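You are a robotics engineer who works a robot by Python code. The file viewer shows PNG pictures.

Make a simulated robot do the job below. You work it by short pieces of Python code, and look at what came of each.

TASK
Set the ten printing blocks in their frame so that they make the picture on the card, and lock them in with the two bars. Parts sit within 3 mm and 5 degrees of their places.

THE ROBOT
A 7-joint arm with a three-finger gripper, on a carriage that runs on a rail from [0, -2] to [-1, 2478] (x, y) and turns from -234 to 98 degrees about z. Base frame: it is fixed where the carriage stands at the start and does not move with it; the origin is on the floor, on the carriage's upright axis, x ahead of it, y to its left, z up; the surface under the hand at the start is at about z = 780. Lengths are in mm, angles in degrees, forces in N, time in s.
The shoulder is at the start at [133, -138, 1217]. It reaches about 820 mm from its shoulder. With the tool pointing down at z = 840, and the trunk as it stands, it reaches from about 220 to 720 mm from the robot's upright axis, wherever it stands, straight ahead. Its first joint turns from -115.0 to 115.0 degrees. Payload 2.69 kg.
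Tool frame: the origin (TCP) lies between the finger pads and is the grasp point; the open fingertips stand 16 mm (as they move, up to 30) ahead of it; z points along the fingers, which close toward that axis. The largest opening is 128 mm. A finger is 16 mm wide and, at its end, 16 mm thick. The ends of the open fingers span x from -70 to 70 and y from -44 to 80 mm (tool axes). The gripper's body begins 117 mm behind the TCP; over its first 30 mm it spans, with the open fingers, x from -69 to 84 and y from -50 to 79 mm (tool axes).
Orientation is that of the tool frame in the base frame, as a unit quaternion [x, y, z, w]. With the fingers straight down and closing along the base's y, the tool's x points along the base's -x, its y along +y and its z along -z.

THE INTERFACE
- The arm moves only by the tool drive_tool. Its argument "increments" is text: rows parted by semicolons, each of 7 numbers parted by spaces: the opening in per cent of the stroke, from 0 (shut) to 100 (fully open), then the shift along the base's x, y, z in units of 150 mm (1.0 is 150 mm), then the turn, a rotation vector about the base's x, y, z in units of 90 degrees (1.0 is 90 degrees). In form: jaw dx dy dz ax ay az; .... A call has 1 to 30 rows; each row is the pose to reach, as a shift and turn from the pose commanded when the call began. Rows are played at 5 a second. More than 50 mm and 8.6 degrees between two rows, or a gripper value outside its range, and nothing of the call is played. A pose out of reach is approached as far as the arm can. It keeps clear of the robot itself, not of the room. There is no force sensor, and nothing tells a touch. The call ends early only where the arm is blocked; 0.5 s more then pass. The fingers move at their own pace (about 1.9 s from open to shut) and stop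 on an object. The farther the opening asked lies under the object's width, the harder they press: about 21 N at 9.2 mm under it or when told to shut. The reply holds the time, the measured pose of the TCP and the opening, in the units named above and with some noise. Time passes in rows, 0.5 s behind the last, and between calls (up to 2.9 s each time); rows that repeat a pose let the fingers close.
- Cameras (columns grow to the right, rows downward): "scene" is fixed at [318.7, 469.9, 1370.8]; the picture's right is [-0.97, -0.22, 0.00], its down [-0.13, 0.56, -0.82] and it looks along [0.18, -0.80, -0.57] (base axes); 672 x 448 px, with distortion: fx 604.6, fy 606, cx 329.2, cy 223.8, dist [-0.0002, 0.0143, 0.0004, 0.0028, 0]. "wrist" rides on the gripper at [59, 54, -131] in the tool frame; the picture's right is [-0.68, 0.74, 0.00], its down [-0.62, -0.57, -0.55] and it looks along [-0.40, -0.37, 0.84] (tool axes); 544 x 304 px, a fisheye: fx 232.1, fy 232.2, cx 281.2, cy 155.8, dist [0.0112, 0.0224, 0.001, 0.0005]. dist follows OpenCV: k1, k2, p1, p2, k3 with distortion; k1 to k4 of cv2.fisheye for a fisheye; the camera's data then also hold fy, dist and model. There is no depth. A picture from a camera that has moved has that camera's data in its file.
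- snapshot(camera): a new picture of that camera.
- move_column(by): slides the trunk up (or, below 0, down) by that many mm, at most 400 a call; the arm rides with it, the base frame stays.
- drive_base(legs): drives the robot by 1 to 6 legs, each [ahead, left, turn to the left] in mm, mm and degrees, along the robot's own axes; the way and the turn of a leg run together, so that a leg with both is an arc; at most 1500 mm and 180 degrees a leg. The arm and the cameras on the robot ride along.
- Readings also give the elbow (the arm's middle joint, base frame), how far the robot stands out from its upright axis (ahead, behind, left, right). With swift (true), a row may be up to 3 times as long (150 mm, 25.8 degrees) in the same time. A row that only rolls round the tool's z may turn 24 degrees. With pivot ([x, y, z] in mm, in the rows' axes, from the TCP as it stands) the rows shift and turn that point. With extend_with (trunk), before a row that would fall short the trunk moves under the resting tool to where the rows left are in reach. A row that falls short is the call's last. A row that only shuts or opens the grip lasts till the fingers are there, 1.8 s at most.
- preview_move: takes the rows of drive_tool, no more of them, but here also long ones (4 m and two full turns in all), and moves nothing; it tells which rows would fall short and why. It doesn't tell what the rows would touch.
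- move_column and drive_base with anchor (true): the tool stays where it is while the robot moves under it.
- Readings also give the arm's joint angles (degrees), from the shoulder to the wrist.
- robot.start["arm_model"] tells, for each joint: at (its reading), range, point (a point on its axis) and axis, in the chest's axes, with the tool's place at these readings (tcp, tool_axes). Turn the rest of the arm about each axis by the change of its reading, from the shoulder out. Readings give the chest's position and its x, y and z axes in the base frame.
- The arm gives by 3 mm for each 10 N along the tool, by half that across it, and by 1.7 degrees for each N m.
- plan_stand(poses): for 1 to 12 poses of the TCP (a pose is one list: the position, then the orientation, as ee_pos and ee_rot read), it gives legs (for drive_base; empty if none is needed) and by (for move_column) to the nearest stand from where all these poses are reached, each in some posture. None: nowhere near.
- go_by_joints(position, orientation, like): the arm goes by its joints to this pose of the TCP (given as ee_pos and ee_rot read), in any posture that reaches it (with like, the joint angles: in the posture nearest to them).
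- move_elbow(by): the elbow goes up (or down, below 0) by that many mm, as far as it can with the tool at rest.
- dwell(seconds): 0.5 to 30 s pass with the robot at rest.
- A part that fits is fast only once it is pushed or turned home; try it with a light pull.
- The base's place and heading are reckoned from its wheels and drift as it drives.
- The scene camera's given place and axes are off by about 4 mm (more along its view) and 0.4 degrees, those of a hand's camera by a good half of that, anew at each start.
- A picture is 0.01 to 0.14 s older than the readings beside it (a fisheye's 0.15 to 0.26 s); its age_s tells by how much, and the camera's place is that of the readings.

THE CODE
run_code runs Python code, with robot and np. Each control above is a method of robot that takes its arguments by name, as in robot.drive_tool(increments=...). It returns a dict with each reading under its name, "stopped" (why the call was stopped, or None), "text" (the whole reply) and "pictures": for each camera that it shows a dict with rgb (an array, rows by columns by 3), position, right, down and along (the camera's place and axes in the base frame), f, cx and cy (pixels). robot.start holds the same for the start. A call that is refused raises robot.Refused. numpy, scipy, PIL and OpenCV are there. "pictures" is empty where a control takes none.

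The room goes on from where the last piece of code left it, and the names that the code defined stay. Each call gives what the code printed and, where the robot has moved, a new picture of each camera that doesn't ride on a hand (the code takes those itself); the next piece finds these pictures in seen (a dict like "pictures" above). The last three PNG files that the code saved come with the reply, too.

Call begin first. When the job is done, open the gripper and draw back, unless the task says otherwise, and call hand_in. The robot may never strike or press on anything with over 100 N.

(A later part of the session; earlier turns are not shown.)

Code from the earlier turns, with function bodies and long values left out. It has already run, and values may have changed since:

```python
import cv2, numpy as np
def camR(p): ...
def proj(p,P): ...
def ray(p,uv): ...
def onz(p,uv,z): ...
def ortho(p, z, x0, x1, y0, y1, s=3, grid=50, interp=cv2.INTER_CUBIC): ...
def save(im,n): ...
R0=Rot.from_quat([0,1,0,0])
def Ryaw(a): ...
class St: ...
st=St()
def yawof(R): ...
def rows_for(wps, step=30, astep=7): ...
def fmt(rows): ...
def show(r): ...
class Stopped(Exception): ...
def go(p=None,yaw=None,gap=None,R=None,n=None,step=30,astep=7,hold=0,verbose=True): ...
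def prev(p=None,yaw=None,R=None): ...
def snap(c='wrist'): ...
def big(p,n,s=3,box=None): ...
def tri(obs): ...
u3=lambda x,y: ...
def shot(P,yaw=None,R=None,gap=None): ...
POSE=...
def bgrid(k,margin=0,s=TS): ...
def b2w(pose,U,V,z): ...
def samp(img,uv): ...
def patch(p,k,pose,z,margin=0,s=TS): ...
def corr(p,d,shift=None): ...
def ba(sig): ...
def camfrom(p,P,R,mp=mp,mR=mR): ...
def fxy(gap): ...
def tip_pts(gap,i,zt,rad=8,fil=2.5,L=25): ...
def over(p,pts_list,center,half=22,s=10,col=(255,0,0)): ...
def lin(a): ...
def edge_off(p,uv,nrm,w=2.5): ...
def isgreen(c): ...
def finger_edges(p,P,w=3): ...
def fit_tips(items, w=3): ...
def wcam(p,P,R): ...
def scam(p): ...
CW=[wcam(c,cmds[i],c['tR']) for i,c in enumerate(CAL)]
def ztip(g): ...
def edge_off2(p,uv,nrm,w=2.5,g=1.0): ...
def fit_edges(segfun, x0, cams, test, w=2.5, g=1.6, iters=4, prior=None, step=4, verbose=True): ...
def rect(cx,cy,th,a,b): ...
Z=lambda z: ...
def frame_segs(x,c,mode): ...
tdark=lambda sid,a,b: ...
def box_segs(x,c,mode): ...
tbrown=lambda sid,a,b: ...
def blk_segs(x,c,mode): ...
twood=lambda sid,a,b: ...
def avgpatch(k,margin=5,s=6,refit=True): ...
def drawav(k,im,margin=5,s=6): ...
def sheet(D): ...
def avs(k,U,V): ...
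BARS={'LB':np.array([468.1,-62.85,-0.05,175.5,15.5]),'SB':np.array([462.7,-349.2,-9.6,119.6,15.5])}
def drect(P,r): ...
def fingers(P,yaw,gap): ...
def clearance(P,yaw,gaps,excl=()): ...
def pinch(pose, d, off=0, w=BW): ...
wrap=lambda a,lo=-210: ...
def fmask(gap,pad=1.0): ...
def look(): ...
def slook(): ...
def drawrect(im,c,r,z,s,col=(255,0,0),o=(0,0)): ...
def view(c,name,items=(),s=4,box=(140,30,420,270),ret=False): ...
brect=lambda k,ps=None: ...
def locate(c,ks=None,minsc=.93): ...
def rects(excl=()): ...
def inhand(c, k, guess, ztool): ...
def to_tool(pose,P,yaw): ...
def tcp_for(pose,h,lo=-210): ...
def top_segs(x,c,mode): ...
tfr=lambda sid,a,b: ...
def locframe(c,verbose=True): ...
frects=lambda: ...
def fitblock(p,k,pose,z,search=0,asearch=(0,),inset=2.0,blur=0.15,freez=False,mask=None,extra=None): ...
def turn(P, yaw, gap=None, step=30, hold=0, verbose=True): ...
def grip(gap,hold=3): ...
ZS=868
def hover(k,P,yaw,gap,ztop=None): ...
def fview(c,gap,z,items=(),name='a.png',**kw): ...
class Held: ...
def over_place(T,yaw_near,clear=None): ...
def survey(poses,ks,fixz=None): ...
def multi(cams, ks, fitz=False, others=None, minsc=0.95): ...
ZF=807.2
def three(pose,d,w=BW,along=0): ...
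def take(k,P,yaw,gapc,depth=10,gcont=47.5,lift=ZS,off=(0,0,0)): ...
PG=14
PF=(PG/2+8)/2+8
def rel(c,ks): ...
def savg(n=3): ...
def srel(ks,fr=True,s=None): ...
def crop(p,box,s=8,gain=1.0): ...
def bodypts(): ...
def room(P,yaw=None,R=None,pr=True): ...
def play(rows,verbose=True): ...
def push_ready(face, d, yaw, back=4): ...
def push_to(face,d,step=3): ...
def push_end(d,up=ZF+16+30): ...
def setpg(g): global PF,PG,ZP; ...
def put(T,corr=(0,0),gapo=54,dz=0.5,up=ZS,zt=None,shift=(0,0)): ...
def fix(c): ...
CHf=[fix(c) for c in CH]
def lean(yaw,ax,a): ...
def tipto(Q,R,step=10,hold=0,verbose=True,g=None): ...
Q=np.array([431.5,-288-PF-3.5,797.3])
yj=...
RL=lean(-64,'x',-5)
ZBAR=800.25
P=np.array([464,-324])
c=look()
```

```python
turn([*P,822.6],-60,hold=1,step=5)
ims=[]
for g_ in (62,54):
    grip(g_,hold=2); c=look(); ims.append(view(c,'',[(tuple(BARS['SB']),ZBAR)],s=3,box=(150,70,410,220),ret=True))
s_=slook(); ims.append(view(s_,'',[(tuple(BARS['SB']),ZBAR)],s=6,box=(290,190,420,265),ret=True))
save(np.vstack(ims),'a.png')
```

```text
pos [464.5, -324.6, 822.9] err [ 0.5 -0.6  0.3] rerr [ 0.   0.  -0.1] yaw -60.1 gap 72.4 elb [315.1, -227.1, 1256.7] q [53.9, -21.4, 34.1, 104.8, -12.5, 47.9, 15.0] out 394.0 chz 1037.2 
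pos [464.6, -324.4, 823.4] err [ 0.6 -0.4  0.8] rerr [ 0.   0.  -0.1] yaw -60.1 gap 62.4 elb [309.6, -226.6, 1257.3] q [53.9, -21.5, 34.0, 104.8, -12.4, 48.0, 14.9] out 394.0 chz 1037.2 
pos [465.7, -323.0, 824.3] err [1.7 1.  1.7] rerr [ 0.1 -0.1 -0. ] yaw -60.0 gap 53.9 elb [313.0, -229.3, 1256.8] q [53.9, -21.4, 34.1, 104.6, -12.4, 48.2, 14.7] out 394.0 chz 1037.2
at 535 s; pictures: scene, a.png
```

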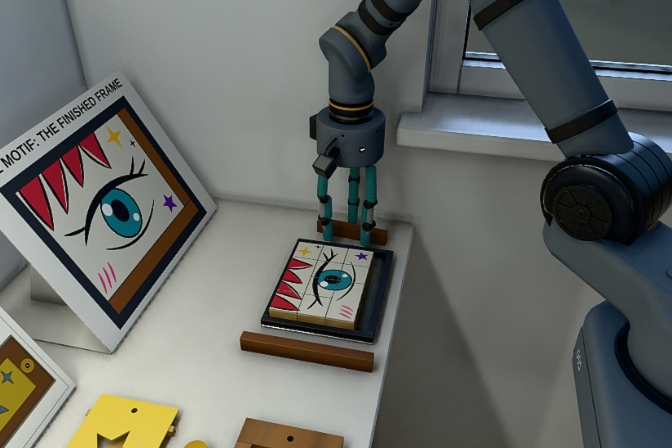

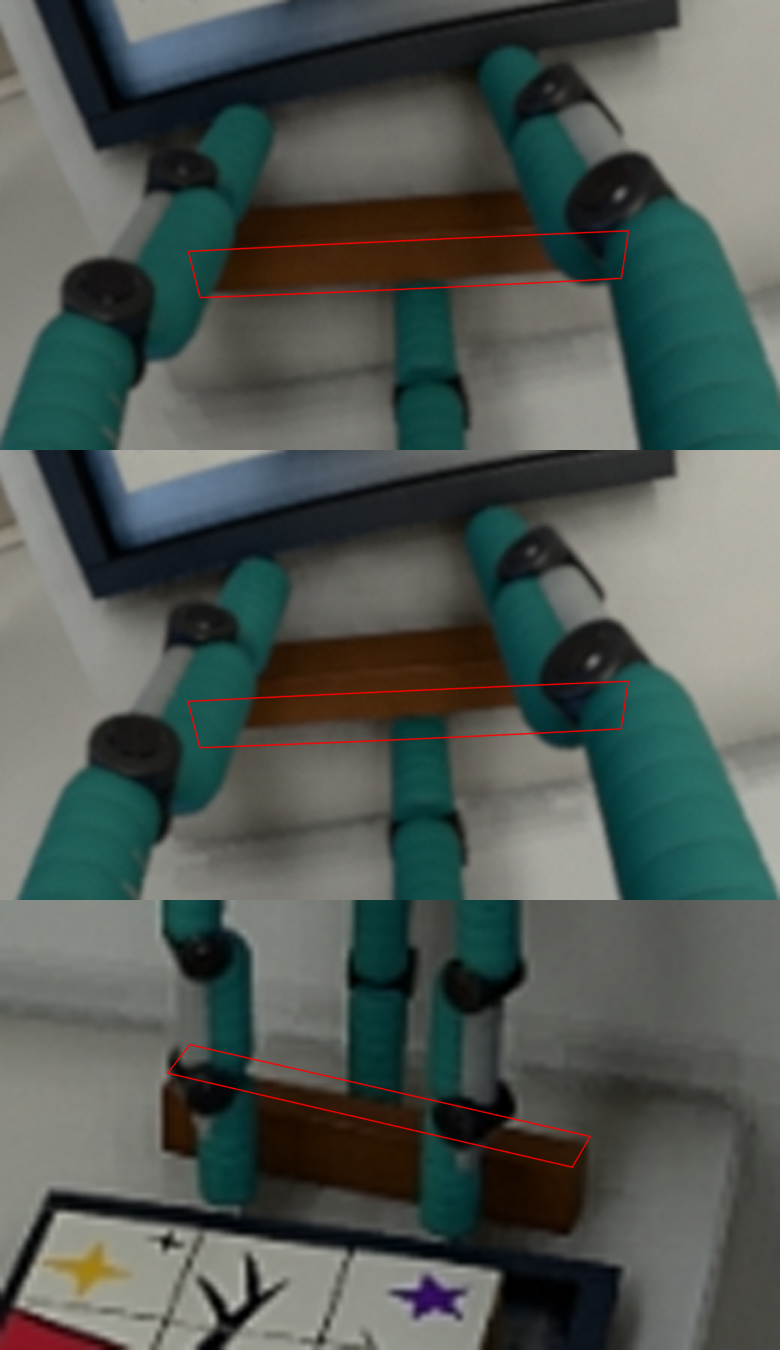

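```python
for g_ in (46,38,31,21): grip(g_,hold=2)
c=look(); a=view(c,'',[((463.5,-329.3,0,119.5,15.7),ZBAR)],s=3,box=(150,70,410,220),ret=True)
grip(34,hold=2); turn([*P,ZF+8+29.5],-60,step=8); turn([470,-270,850],-60,gap=100,hold=6); 
c1=look(); c1['off']=locate(c1)
turn([470,-250,850],-150,gap=128,hold=2); turn([440,-275,850],-150); c2=look(); c2['off']=locate(c2)
turn([470,-250,850],-150,verbose=False); turn([470,-250,850],0,verbose=False); turn([500,-290,850],0); c3=look(); c3['off']=locate(c3)
x=fit_edges(box_segs,[463.5,-329.3,0,119.5,15.7,800.2,779.5],[fix(c1),fix(c2),fix(c3)],tbrown,g=1.3,step=2,prior=lambda x:(x[5:]-[800.2,779.5])*3); print(x.round(2))
b=view(fix(c2),'',[(tuple(x[:5]),x[5])],s=3,box=(200,0,460,200),ret=True)
save(np.vstack([a,b]),'a.png')
```

```text
pos [464.0, -324.0, 824.0] err [0.  0.  1.4] rerr [ 0.   0.  -0.1] yaw -60.1 gap 45.6 elb [313.0, -229.3, 1256.8] q [53.9, -21.4, 34.2, 104.6, -12.4, 48.1, 14.8] out 394.0 chz 1037.2 
pos [464.1, -324.0, 824.0] err [0.1 0.  1.4] rerr [ 0.   0.  -0.1] yaw -60.1 gap 37.7 elb [313.0, -229.3, 1256.8] q [53.9, -21.4, 34.1, 104.6, -12.4, 48.1, 14.8] out 394.0 chz 1037.2 
pos [464.1, -324.0, 824.0] err [0.1 0.  1.4] rerr [ 0.   0.  -0.1] yaw -60.1 gap 30.7 elb [313.0, -229.3, 1256.8] q [53.9, -21.4, 34.2, 104.6, -12.4, 48.1, 14.8] out 394.0 chz 1037.2 
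pos [464.1, -324.1, 824.0] err [ 0.1 -0.1  1.4] rerr [ 0.1 -0.1 -0. ] yaw -60.0 gap 25.2 elb [313.0, -229.3, 1256.8] q [53.9, -21.4, 34.2, 104.6, -12.4, 48.1, 14.8] out 394.0 chz 1037.2 
pos [464.1, -324.1, 824.0] err [ 0.1 -0.1  1.4] rerr [ 0.1 -0.1 -0. ] yaw -60.0 gap 34.1 elb [313.0, -229.3, 1256.8] q [53.9, -21.4, 34.2, 104.6, -12.4, 48.1, 14.8] out 394.0 chz 1037.2 
pos [464.4, -324.1, 844.4] err [ 0.4 -0.1 -0.3] rerr [ 0.1 -0.1 -0. ] yaw -60.0 gap 34.1 elb [301.6, -222.4, 1262.9] q [53.6, -21.0, 31.3, 103.5, -13.8, 52.8, 13.3] out 394.0 chz 1037.2 
pos [470.6, -271.0, 850.2] err [ 0.6 -1.   0.2] rerr [-0.1 -0.2 -0.1] yaw -60.1 gap 99.6 elb [300.8, -194.3, 1276.2] q [52.1, -26.9, 26.8, 110.1, -13.1, 50.0, 21.8] out 346.0 chz 1036.3 
F(-0.5 -0.2 -0.3|1.00) G(-0.5 0.0 0.1|1.00) I(-0.5 -0.4 -0.1|0.99) J(-0.4 -0.2 0.2|1.00)
hand is off by [0.55 0.26 0.4 ] rms 0.09
pos [469.2, -248.9, 851.4] err [-0.8  1.1  1.4] rerr [ 0.3 -0.1 -0.2] yaw -150.2 gap 127.6 elb [309.6, -167.8, 1287.8] q [40.6, -13.4, 23.9, 115.3, -12.2, 47.5, 110.6] out 332.0 chz 1036.3 
pos [441.3, -276.7, 850.9] err [ 1.3 -1.7  0.9] rerr [ 0.3 -0.1 -0.2] yaw -150.2 gap 127.6 elb [291.5, -185.9, 1287.9] q [44.4, -12.2, 22.2, 118.5, -11.6, 45.7, 105.9] out 357.0 chz 1036.3 
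A(0.3 -0.0 0.1|0.99) B(-0.5 0.6 0.2|0.98) C(-0.4 0.6 0.3|1.00) D(0.0 0.3 0.4|0.99) F(0.0 0.7 0.1|1.00) G(0.1 0.6 0.4|0.99) I(0.0 0.4 -0.1|0.99) J(0.2 0.4 -0.0|1.00)
hand is off by [ 0.16 -0.78  0.6 ] rms 0.2
pos [499.1, -289.3, 850.1] err [-0.9  0.7  0.1] rerr [ 0.   0.1 -0.1] yaw -0.1 gap 127.6 elb [317.9, -205.8, 1257.2] q [55.9, -31.3, 33.7, 97.3, -15.4, 57.4, -39.7] out 351.0 chz 1037.5 
A(0.1 -0.7 0.1|1.00) C(-0.0 -0.6 0.4|0.99) F(0.3 -0.6 -0.0|1.00) G(0.4 -0.6 0.4|1.00) J(0.4 -1.0 0.1|1.00)
hand is off by [-0.23  0.71  0.08] rms 0.18
n 259 mad 0.08 {('t', 0): 21, ('b', 1): 127, ('t', 2): 21, ('t', 3): 88}
[ 462.53 -329.28    0.01  119.69   15.44  799.9   779.16]
at 555 s; pictures: scene, a.png
```

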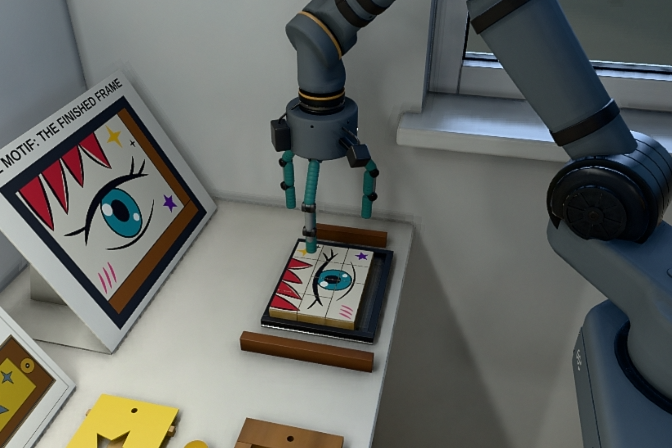

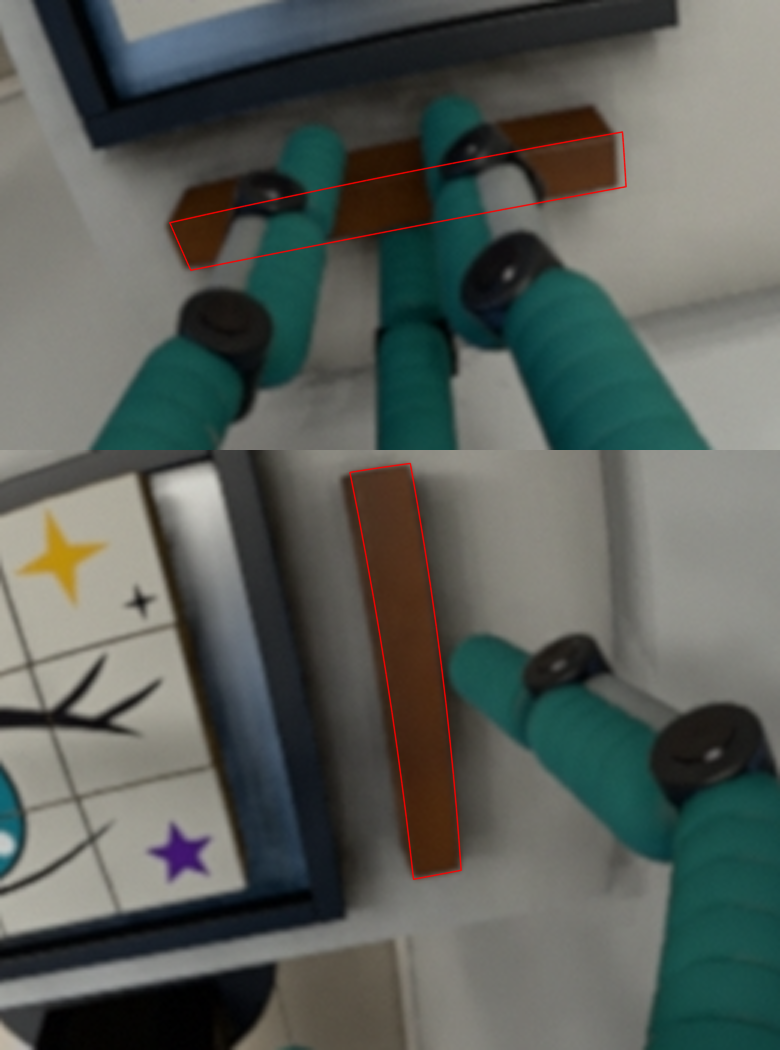

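```python
BARS['SB']=np.array([462.5,-329.3,0,119.7,15.5]); ZBAR=800.1
P=np.array([462.5,-324.05])
turn([470,-280,850],-60,gap=36,hold=6,verbose=False); turn([*P,850],-60,verbose=False,step=15)
zg=ZBAR-5+29.0
turn([*P,zg],-60,step=5,hold=2); c=look(); d=locate(c)
```

```text
pos [461.8, -325.4, 824.2] err [-0.7 -1.3  0.1] rerr [ 0.   0.  -0.2] yaw -60.2 gap 35.7 elb [308.6, -228.8, 1255.0] q [54.1, -21.6, 33.5, 105.2, -12.5, 47.8, 15.2] out 393.0 chz 1037.5 
C(-0.8 -0.2 0.2|0.99) G(-0.3 -0.1 0.2|0.99) J(-0.3 -0.4 0.1|0.99)
hand is off by [0.51 0.26 0.92] rms 0.15
at 561 s; pictures: scene
```

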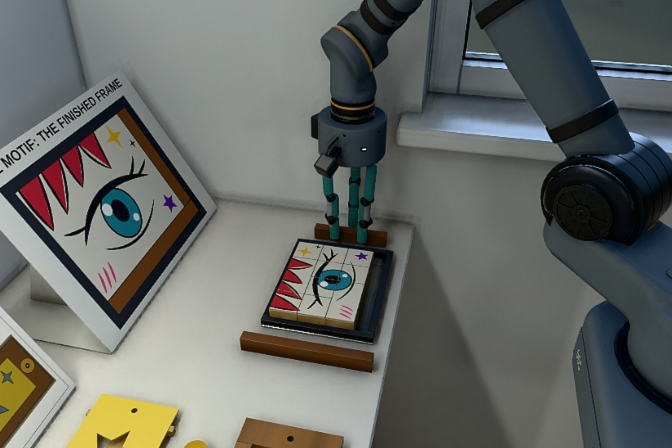

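```python
turn([*P,zg-1.0],-60,hold=2); zg=st.p[2]
grip(19,hold=3)
def barhand(c,h,zt,dims,verbose=False,free=False):
    q=wcam(c,[0,0,0],R0); q['mask']=c['mask']
    f=lambda x,cc,m: box_segs(np.r_[x[:3],dims,zt,zt-20.6],cc,m)
    tb=lambda sid,a,b:(a[:,0]>a[:,2]*1.3)&(a[:,0]>a[:,1]*1.25)&(np.linalg.norm(a-b,axis=1)>35)&~isgreen(b)&(b[:,0]<b[:,1]*1.2)
    return fit_edges(f,h,[q],tb,g=1.2,step=1.5,prior=lambda x:(x-h)*.2,verbose=verbose),q
c=look(); ZHB=ZBAR-zg-.7; hb0=to_tool(BARS['SB'][:3],st.p,st.yaw); hb,q=barhand(c,hb0,ZHB,BARS['SB'][3:],True); print(hb0,hb)
a=view(q,'',[((*hb,119.7,15.5),ZHB),((*hb,119.7,15.5),ZHB-20.6)],s=4,box=(180,70,380,180),ret=True); sa=savg()
turn(st.p+[0,0,3.5],-60,step=2,hold=3)
c=look(); hb1,q=barhand(c,hb,ZHB,BARS['SB'][3:],True); print(hb1)
b=view(q,'',[((*hb,119.7,15.5),ZHB),((*hb,119.7,15.5),ZHB-20.6)],s=4,box=(180,70,380,180),ret=True); sb=savg()
save(np.vstack([np.hstack([a,b]),np.hstack([view(s_,'',[],s=8,box=(300,205,400,260),ret=True) for s_ in (sa,sb)])]),'a.png')
```

```text
pos [462.6, -324.2, 824.2] err [ 0.1 -0.1  1.1] rerr [ 0.   0.  -0.2] yaw -60.2 gap 35.7 elb [309.0, -227.5, 1255.3] q [54.1, -21.6, 33.6, 105.3, -12.5, 47.6, 15.2] out 393.0 chz 1037.5 
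pos [462.6, -324.3, 824.2] err [ 0.1 -0.2  1.1] rerr [ 0.   0.  -0.2] yaw -60.2 gap 25.4 elb [309.0, -227.5, 1255.3] q [54.1, -21.6, 33.6, 105.3, -12.5, 47.6, 15.2] out 393.0 chz 1037.5 
n 77 mad 0.07 {('t', 0): 10, ('b', 1): 38, ('t', 2): 10, ('t', 3): 16}
[ 4.54663337 -2.625      60.        ] [ 4.40562338 -3.26724949 60.0972053 ]
pos [462.0, -324.4, 827.8] err [-0.5 -0.3  1.2] rerr [-0.1 -0.1 -0.2] yaw -60.2 gap 25.4 elb [311.4, -227.2, 1257.7] q [54.1, -21.5, 33.3, 105.2, -12.6, 48.2, 15.0] out 394.0 chz 1037.5 
n 77 mad 0.07 {('t', 0): 10, ('b', 1): 38, ('t', 2): 10, ('t', 3): 16}
[ 4.4073205  -3.27693993 60.1248286 ]
at 566 s; pictures: scene, a.png
```

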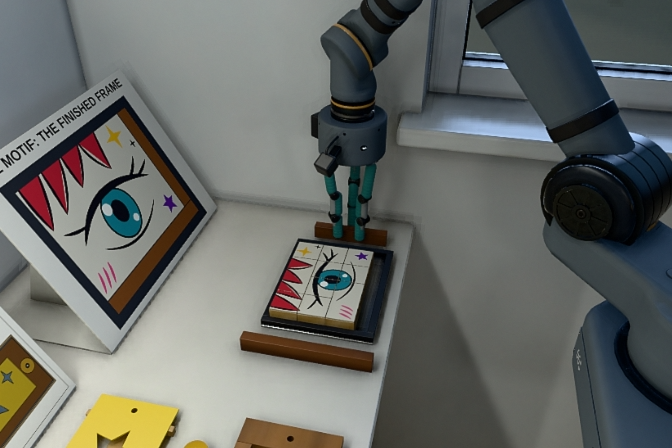

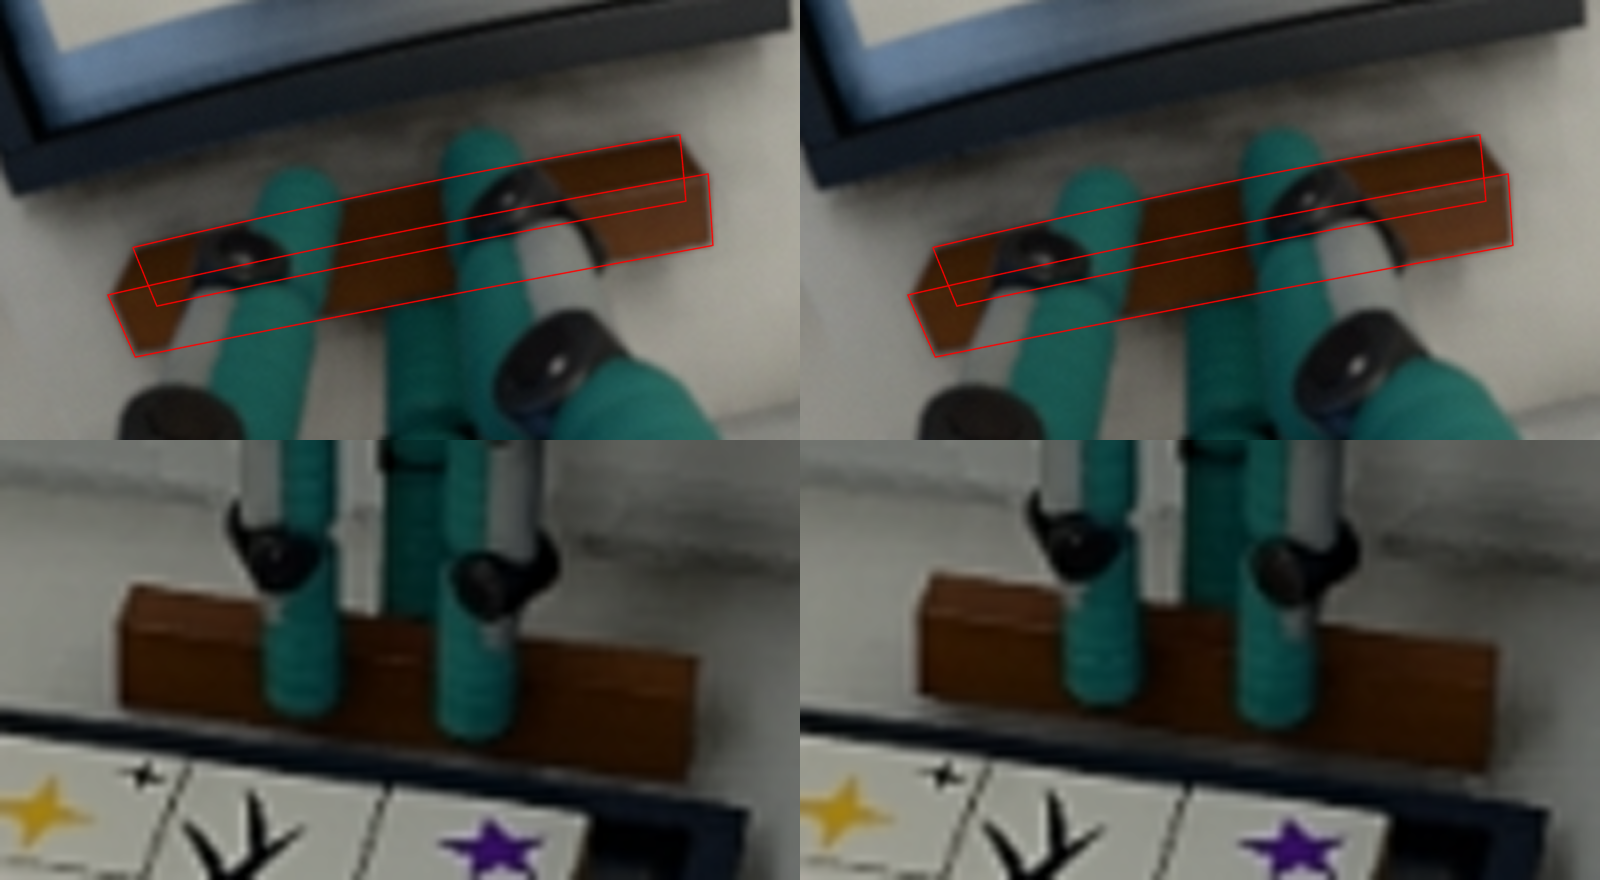

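```python
turn([*P,860],-60,step=8,verbose=False)
Pb=np.array([471.3,-275.25]); print('sum',room([*Pb,837],-60))
turn([*Pb,860],-60,step=15,verbose=False); turn([*Pb,855],-60,step=5,hold=2)
c=look(); d=locate(c); hb1,q=barhand(c,hb,ZHB,BARS['SB'][3:]); print(hb1)
def barworld(h,d=(0,0,0)):
    cs,sn=np.cos(np.radians(st.yaw)),np.sin(np.radians(st.yaw))
    return np.array([st.p[0]+d[0]+cs*h[0]-sn*h[1],st.p[1]+d[1]+sn*h[0]+cs*h[1],h[2]+st.yaw])
print('bar at',barworld(hb1,d))
view(c,'a.png',frects()+[((*barworld(hb1),119.7,15.5),791.4)],s=4,box=(130,20,430,200))
```

```text
room: wall 62 sill 51 card 253
sum 50.59550656377196
pos [471.5, -274.5, 855.6] err [0.2 0.8 0.6] rerr [-0.1 -0.1 -0.2] yaw -60.2 gap 25.4 elb [300.3, -192.4, 1277.7] q [52.2, -26.5, 26.9, 108.7, -13.6, 51.6, 20.9] out 344.0 chz 1037.7 
C(-0.9 -0.3 0.1|0.99) F(-0.5 -0.4 -0.2|1.00) G(-0.4 -0.3 0.3|1.00) I(-0.6 -0.7 -0.0|0.99) J(-0.4 -0.6 0.1|1.00)
hand is off by [0.61 0.59 0.61] rms 0.14
[ 1.44778265 -1.50518889 61.42781772]
bar at [ 471.32847944 -276.66479675    1.42781772]
at 569 s; pictures: scene, a.png
```

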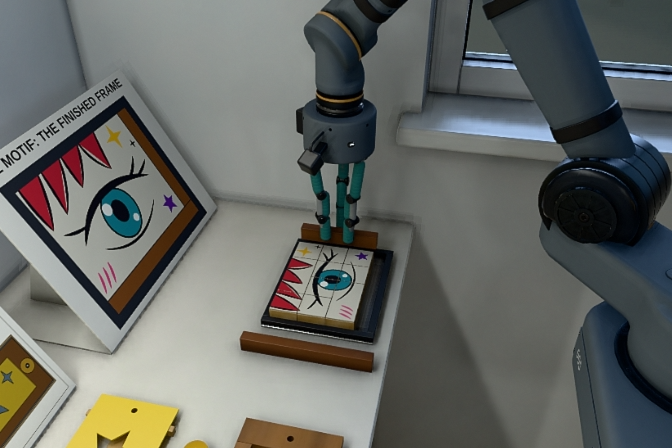

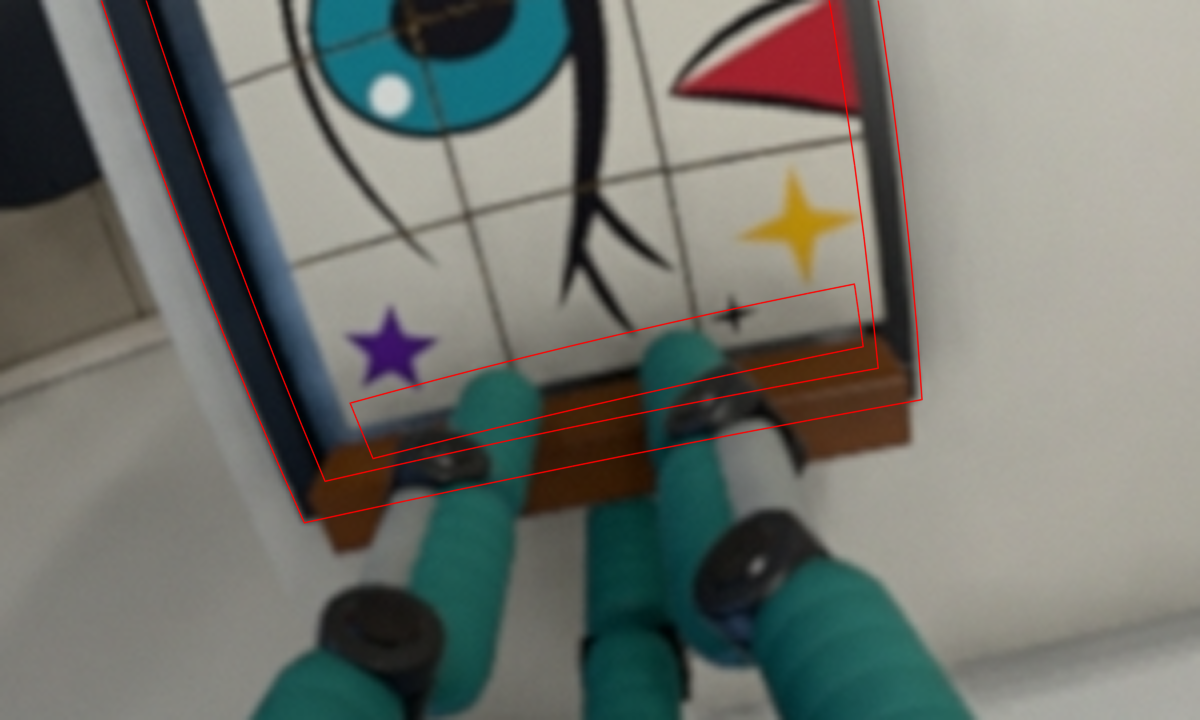

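```python
a=view(q,'',[((*hb,119.7,15.5),ZHB),((*hb,119.7,15.5),ZHB-20.6)],s=6,box=(180,70,380,180),ret=True)
turn([Pb[0]-.5,Pb[1]-.6,852.3],-60,step=5,hold=2)
c=look(); d=locate(c); print('bar at',barworld(hb,d)); q=wcam(c,[0,0,0],R0)
b=view(q,'',[((*hb,119.7,15.5),ZHB),((*hb,119.7,15.5),ZHB-20.6)],s=6,box=(180,70,380,180),ret=True)
save(np.vstack([a,b]),'a.png')
```

```text
pos [470.8, -274.7, 854.0] err [0.  1.2 1.7] rerr [ 0.   0.  -0.2] yaw -60.2 gap 25.4 elb [304.9, -190.9, 1275.7] q [52.2, -26.5, 27.2, 108.9, -13.5, 51.0, 21.1] out 344.0 chz 1037.7 
C(-1.5 -0.9 0.2|0.99) F(-1.1 -1.0 -0.2|1.00) G(-1.0 -0.9 0.3|1.00) I(-1.1 -1.3 -0.0|0.99) J(-1.0 -1.1 0.1|1.00)
hand is off by [1.21 1.16 0.71] rms 0.14
bar at [ 471.37913889 -280.13646338    0.0972053 ]
at 571 s; pictures: scene, a.png
```

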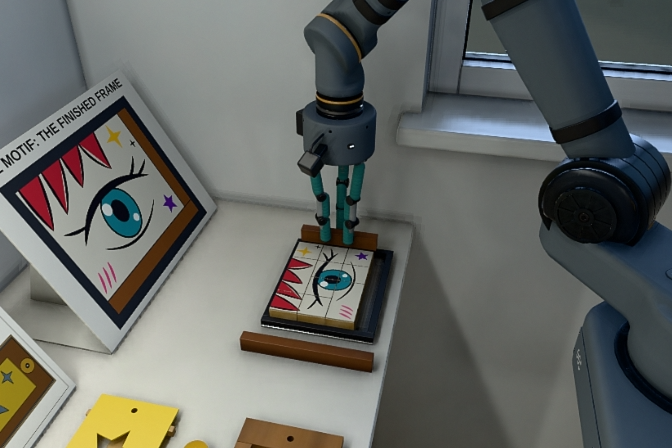

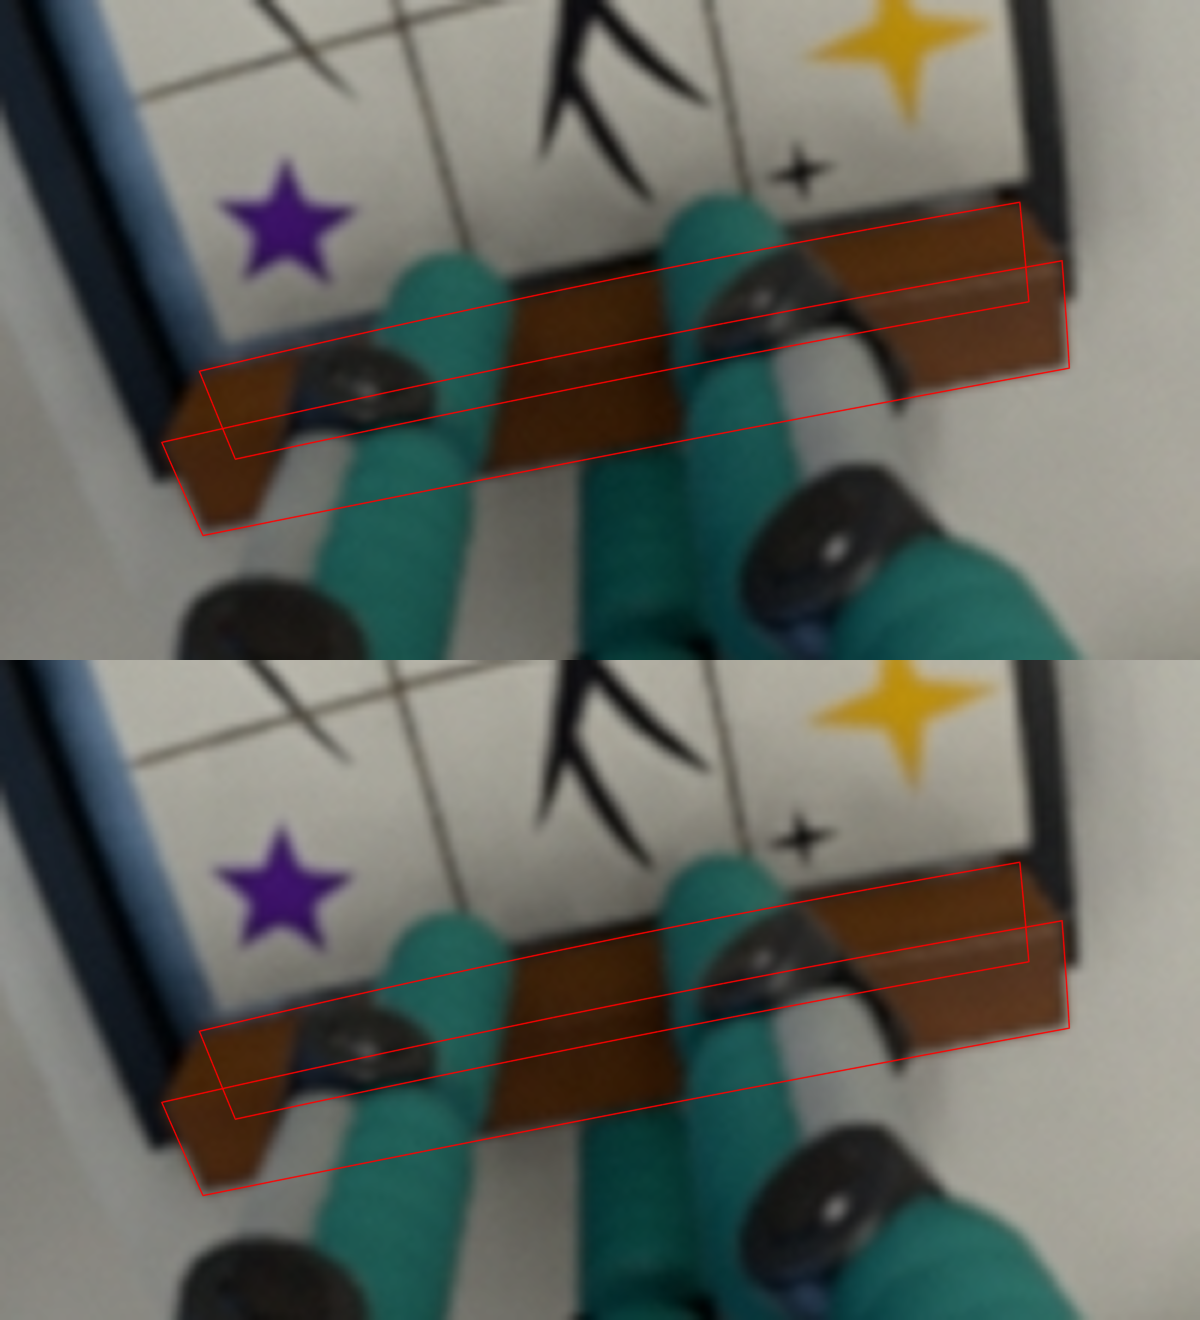

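```python
def bview(c,dims):
    q=wcam(c,[0,0,0],R0); return view(q,'',[((*hb,*dims),ZHB),((*hb,*dims),ZHB-20.6)],s=5,box=(180,70,380,180),ret=True)
turn([Pb[0]-.5,Pb[1]-.3,843],-60,step=2,hold=2)
c=look(); d=locate(c); print('bar at',barworld(hb,d),'tips at',st.p[2]+d[2]-29); a=bview(c,(119.7,15.5))
turn([*st.p[:2],837.2],-60,step=1.5,hold=2)
c=look(); d=locate(c); print('bar at',barworld(hb,d),'tips at',st.p[2]+d[2]-29); b=bview(c,(119.7,15.5))
save(np.vstack([a,b]),'a.png')
save(view(savg(),'',[],s=10,box=(285,210,400,275),ret=True),'b.png')
```

```text
pos [470.3, -276.5, 843.9] err [-0.5 -0.9  0.9] rerr [ 0.   0.  -0.2] yaw -60.2 gap 25.4 elb [309.5, -193.8, 1272.8] q [52.3, -26.5, 28.3, 109.7, -12.8, 48.7, 21.6] out 345.0 chz 1037.7 
C(-0.5 -0.1 0.2|0.99) F(-0.2 -0.2 -0.1|1.00) G(-0.1 -0.1 0.2|0.99) I(-0.3 -0.5 0.1|0.99) J(-0.1 -0.4 0.2|0.99)
hand is off by [0.31 0.39 0.59] rms 0.14
bar at [ 470.48223347 -280.61189075    0.0972053 ] tips at 814.5863546369783
pos [470.4, -274.8, 836.9] err [-0.4  0.8 -0.3] rerr [ 0.   0.  -0.2] yaw -60.2 gap 25.4 elb [307.8, -195.7, 1270.6] q [52.3, -26.5, 29.1, 110.0, -12.4, 47.5, 22.0] out 345.0 chz 1037.7 
C(-0.8 0.1 0.2|0.99) F(-0.4 -0.1 -0.2|0.99) G(-0.3 0.1 0.2|0.99) I(-0.4 -0.3 0.0|0.99) J(-0.3 -0.1 0.3|0.99)
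hand is off by [0.55 0.21 0.81] rms 0.14
bar at [ 470.72660933 -280.7841458     0.0972053 ] tips at 809.0140657608981
at 574 s; pictures: scene, a.png, b.png
```

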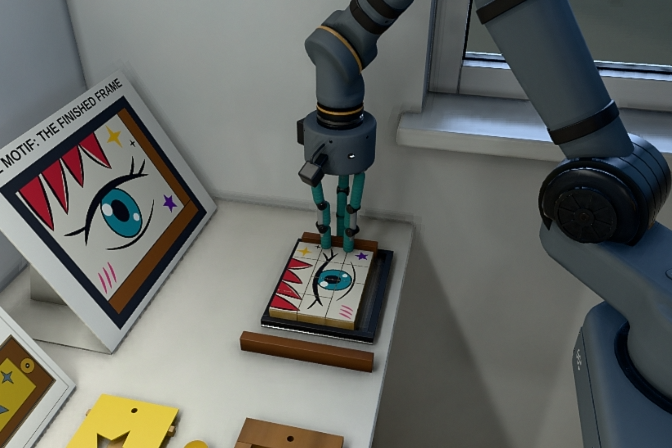

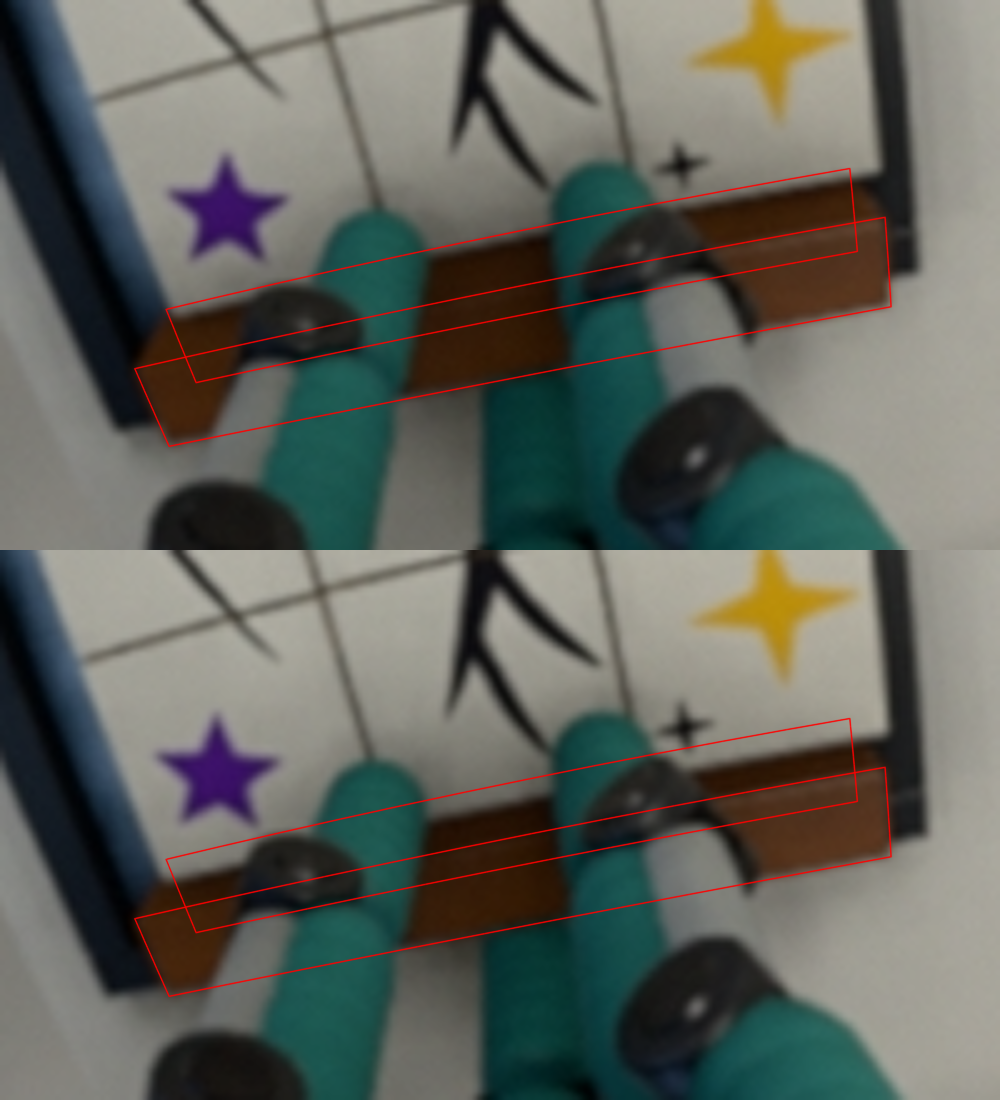

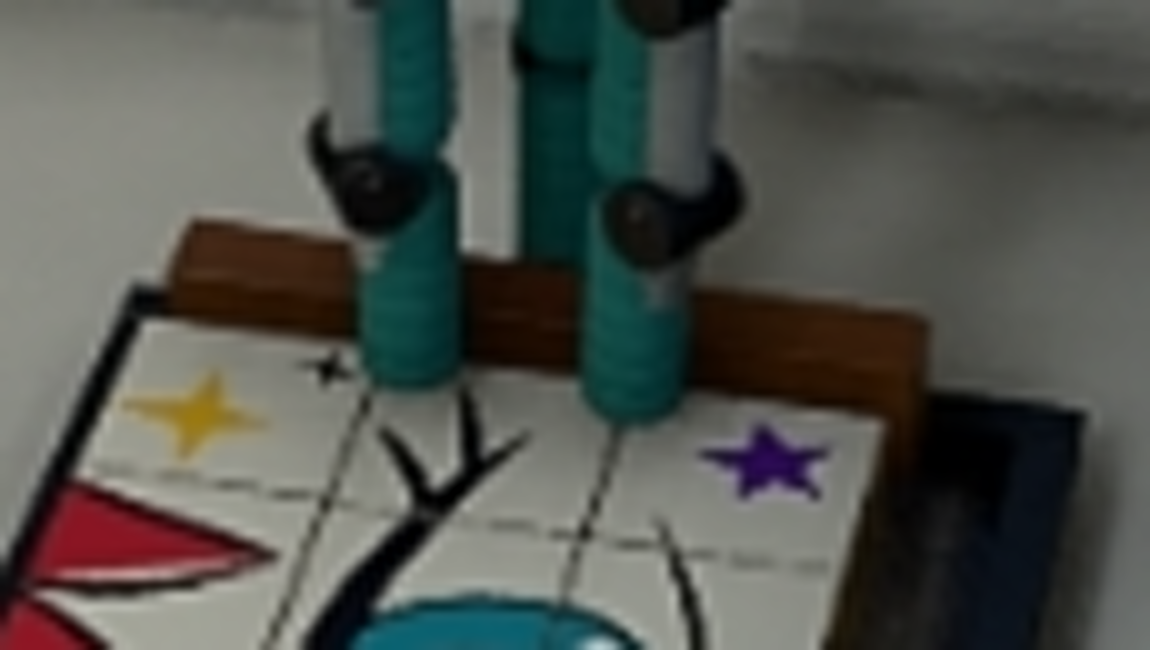

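```python
turn([st.p[0],st.p[1]+.3,835.9],-60,step=1.5,hold=2)
c=look(); d=locate(c); print('bar at',barworld(hb,d),'tips at',st.p[2]+d[2]-29)
grip(29,hold=4)
turn([*st.p[:2],856],-60,step=6)
turn([470,-245,850],-60,gap=128,hold=3,verbose=False); turn([445,-255,850],-150,hold=2)
c=look(); c['off']=locate(c); cf=fix(c)
view(cf,'a.png',frects()+[((470.7,-280.5,0,119.7,15.5),804.2)],s=4,box=(130,0,430,200))
save(view(savg(),'',[((470.7,-280.5,0,119.7,15.5),804.2)],s=8,box=(250,210,410,350),ret=True),'b.png')
```

```text
pos [470.5, -275.9, 837.7] err [-0.3 -0.6  1.8] rerr [ 0.   0.  -0.2] yaw -60.2 gap 25.4 elb [309.6, -197.3, 1268.1] q [52.3, -26.5, 29.2, 110.1, -12.4, 47.2, 22.2] out 344.0 chz 1037.7 
C(-0.7 -0.2 0.2|0.99) F(-0.2 -0.4 -0.3|0.99) G(-0.1 -0.2 0.3|0.99) I(-0.1 -0.7 -0.0|0.99) J(0.0 -0.3 0.3|0.99)
hand is off by [0.38 0.63 1.25] rms 0.13
bar at [ 470.55752529 -280.07072434    0.0972053 ] tips at 808.148454255444
pos [470.7, -275.7, 837.9] err [-0.1 -0.4  2. ] rerr [-0.1 -0.1 -0.2] yaw -60.2 gap 28.2 elb [309.6, -197.3, 1268.1] q [52.3, -26.5, 29.2, 110.0, -12.4, 47.3, 22.0] out 344.0 chz 1037.7 
pos [471.2, -275.6, 857.4] err [ 0.4 -0.4  1.4] rerr [-0.1 -0.1 -0.1] yaw -60.1 gap 28.2 elb [300.8, -193.0, 1278.4] q [51.9, -26.1, 26.7, 108.7, -13.7, 51.9, 20.7] out 344.0 chz 1037.7 
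pos [445.6, -255.1, 850.3] err [ 0.6 -0.1  0.3] rerr [ 0.1  0.  -0.2] yaw -150.2 gap 128.1 elb [298.0, -172.1, 1292.8] q [41.9, -12.4, 21.2, 120.6, -11.5, 44.4, 109.2] out 337.0 chz 1037.4 
A(-0.0 -0.6 0.1|0.99) B(-0.6 -0.2 0.1|0.98) C(-0.4 -0.3 0.2|1.00) F(-0.1 -0.2 -0.1|1.00) G(-0.1 -0.2 0.2|0.99) I(-0.3 -0.4 -0.1|0.99) J(-0.1 -0.4 0.1|1.00)
hand is off by [0.32 0.22 0.36] rms 0.16
at 583 s; pictures: scene, a.png, b.png
```

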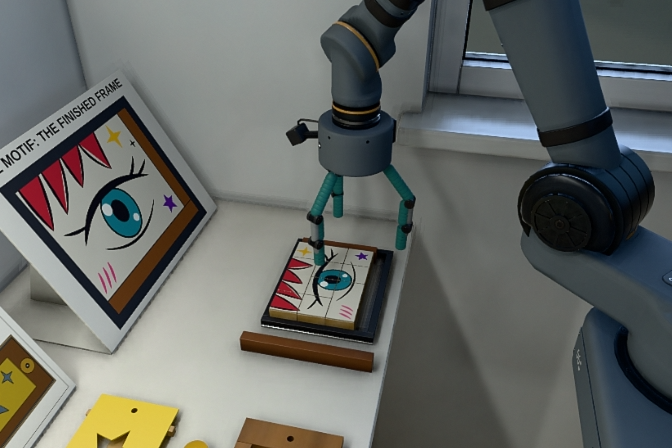

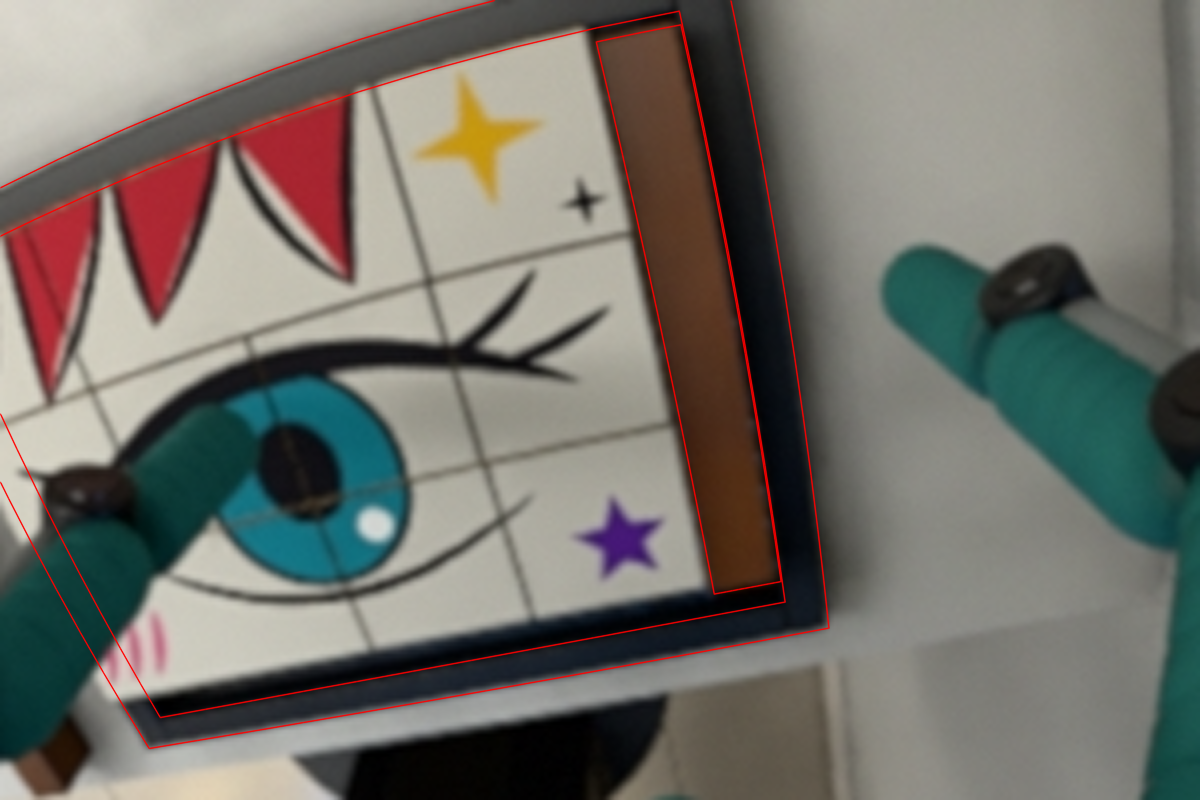

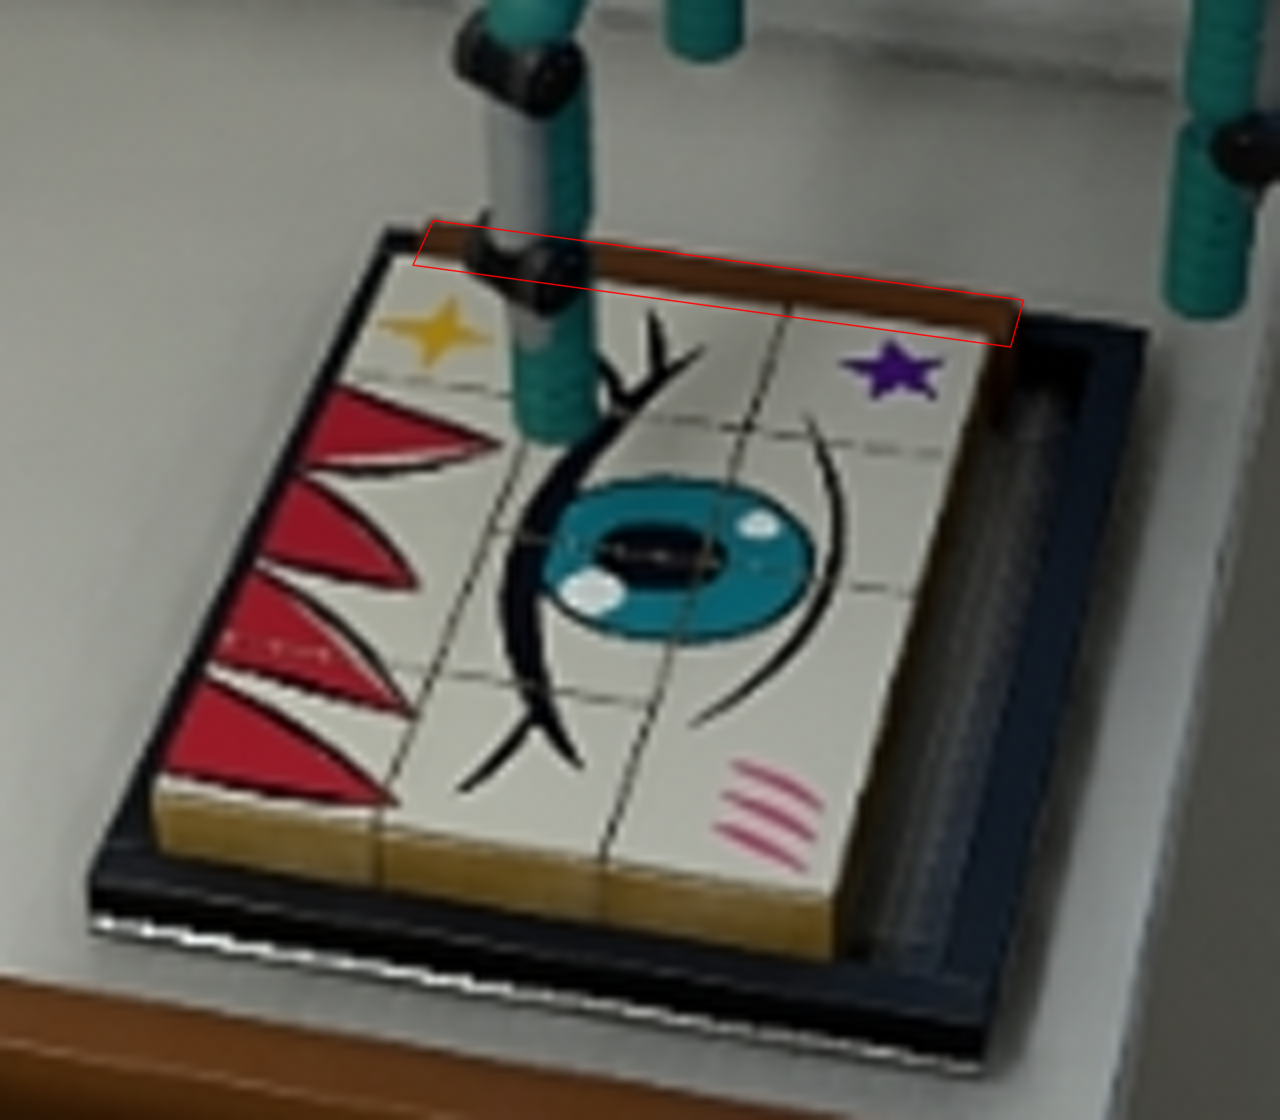

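```python
BARS['SB']=np.array([470.7,-280.4,0,119.7,15.5])
turn([430,-250,ZF+46],-150,gap=PG,hold=8,verbose=False)
push_ready((410.8,-267.7),'up',-150)
for xf in [413.0,415.0]:
    push_to((xf,-267.7),'up',step=1.5); c=look(); print(xf,end=' '); rel(c,'GIJ')
push_end('up')
turn([445,-255,850],-150,gap=128,hold=8)
c=look(); c['off']=locate(c); cf=fix(c)
turn([450,-240,850],-150,verbose=False); turn([460,-235,850],0,verbose=False); turn([465,-285,850],0); c2=look(); c2['off']=locate(c2); cf2=fix(c2)
save(np.hstack([ortho(cf,804.2,385,545,-310,-245,6,grid=10),ortho(cf2,804.2,385,545,-310,-245,6,grid=10)]),'a.png')
```

```text
finger room (np.float64(4.0), 'SB')
room: wall 88 sill 29 card 273
pos [391.0, -267.7, 824.2] err [-0.3  0.   1. ] rerr [-0.3  0.3  0.1] yaw -149.9 gap 14.5 elb [279.7, -189.7, 1293.5] q [45.6, -10.6, 20.3, 132.0, -8.9, 32.1, 107.4] out 338.0 chz 1037.4 
413.0 G(473.58 -251.57 0.31|0.99)  I(433.80 -212.57 0.13|0.99)  J(433.82 -251.73 0.24|0.99)
415.0 G(474.84 -251.90 0.36|0.99)  I(435.12 -212.88 0.09|0.99)  J(435.09 -252.01 0.38|0.99)
pos [444.0, -255.9, 849.8] err [-1.  -0.9 -0.2] rerr [ 0.  -0.1 -0.1] yaw -150.1 gap 128.0 elb [297.1, -170.9, 1295.4] q [40.4, -10.2, 21.0, 120.9, -11.4, 44.2, 108.3] out 337.0 chz 1037.4 
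A(0.1 -0.6 0.0|0.99) B(-0.6 -0.1 0.1|0.98) C(-0.5 -0.0 0.3|1.00) F(-0.1 0.0 -0.2|1.00) G(-0.1 0.1 0.1|0.99) I(-0.1 -0.2 -0.1|0.99) J(0.0 -0.0 0.2|1.00)
hand is off by [ 0.39 -0.15  0.71] rms 0.18
pos [465.8, -285.2, 850.7] err [ 0.8 -0.2  0.7] rerr [ 0.2  0.2 -0.1] yaw -0.1 gap 128.0 elb [296.8, -204.3, 1274.5] q [57.0, -31.2, 28.6, 106.9, -13.7, 52.2, -39.5] out 346.0 chz 1037.7 
A(-1.4 -0.7 0.0|0.99) C(-1.9 -0.2 0.3|0.99) D(-0.9 0.0 -1.0|0.97) E(-1.3 -0.4 0.3|0.99) G(-1.5 -0.2 0.1|1.00) I(-1.4 -0.5 -0.1|0.99) J(-1.4 -0.4 0.1|1.00)
hand is off by [1.28 0.38 0.34] rms 0.24
at 602 s; pictures: scene, a.png
```

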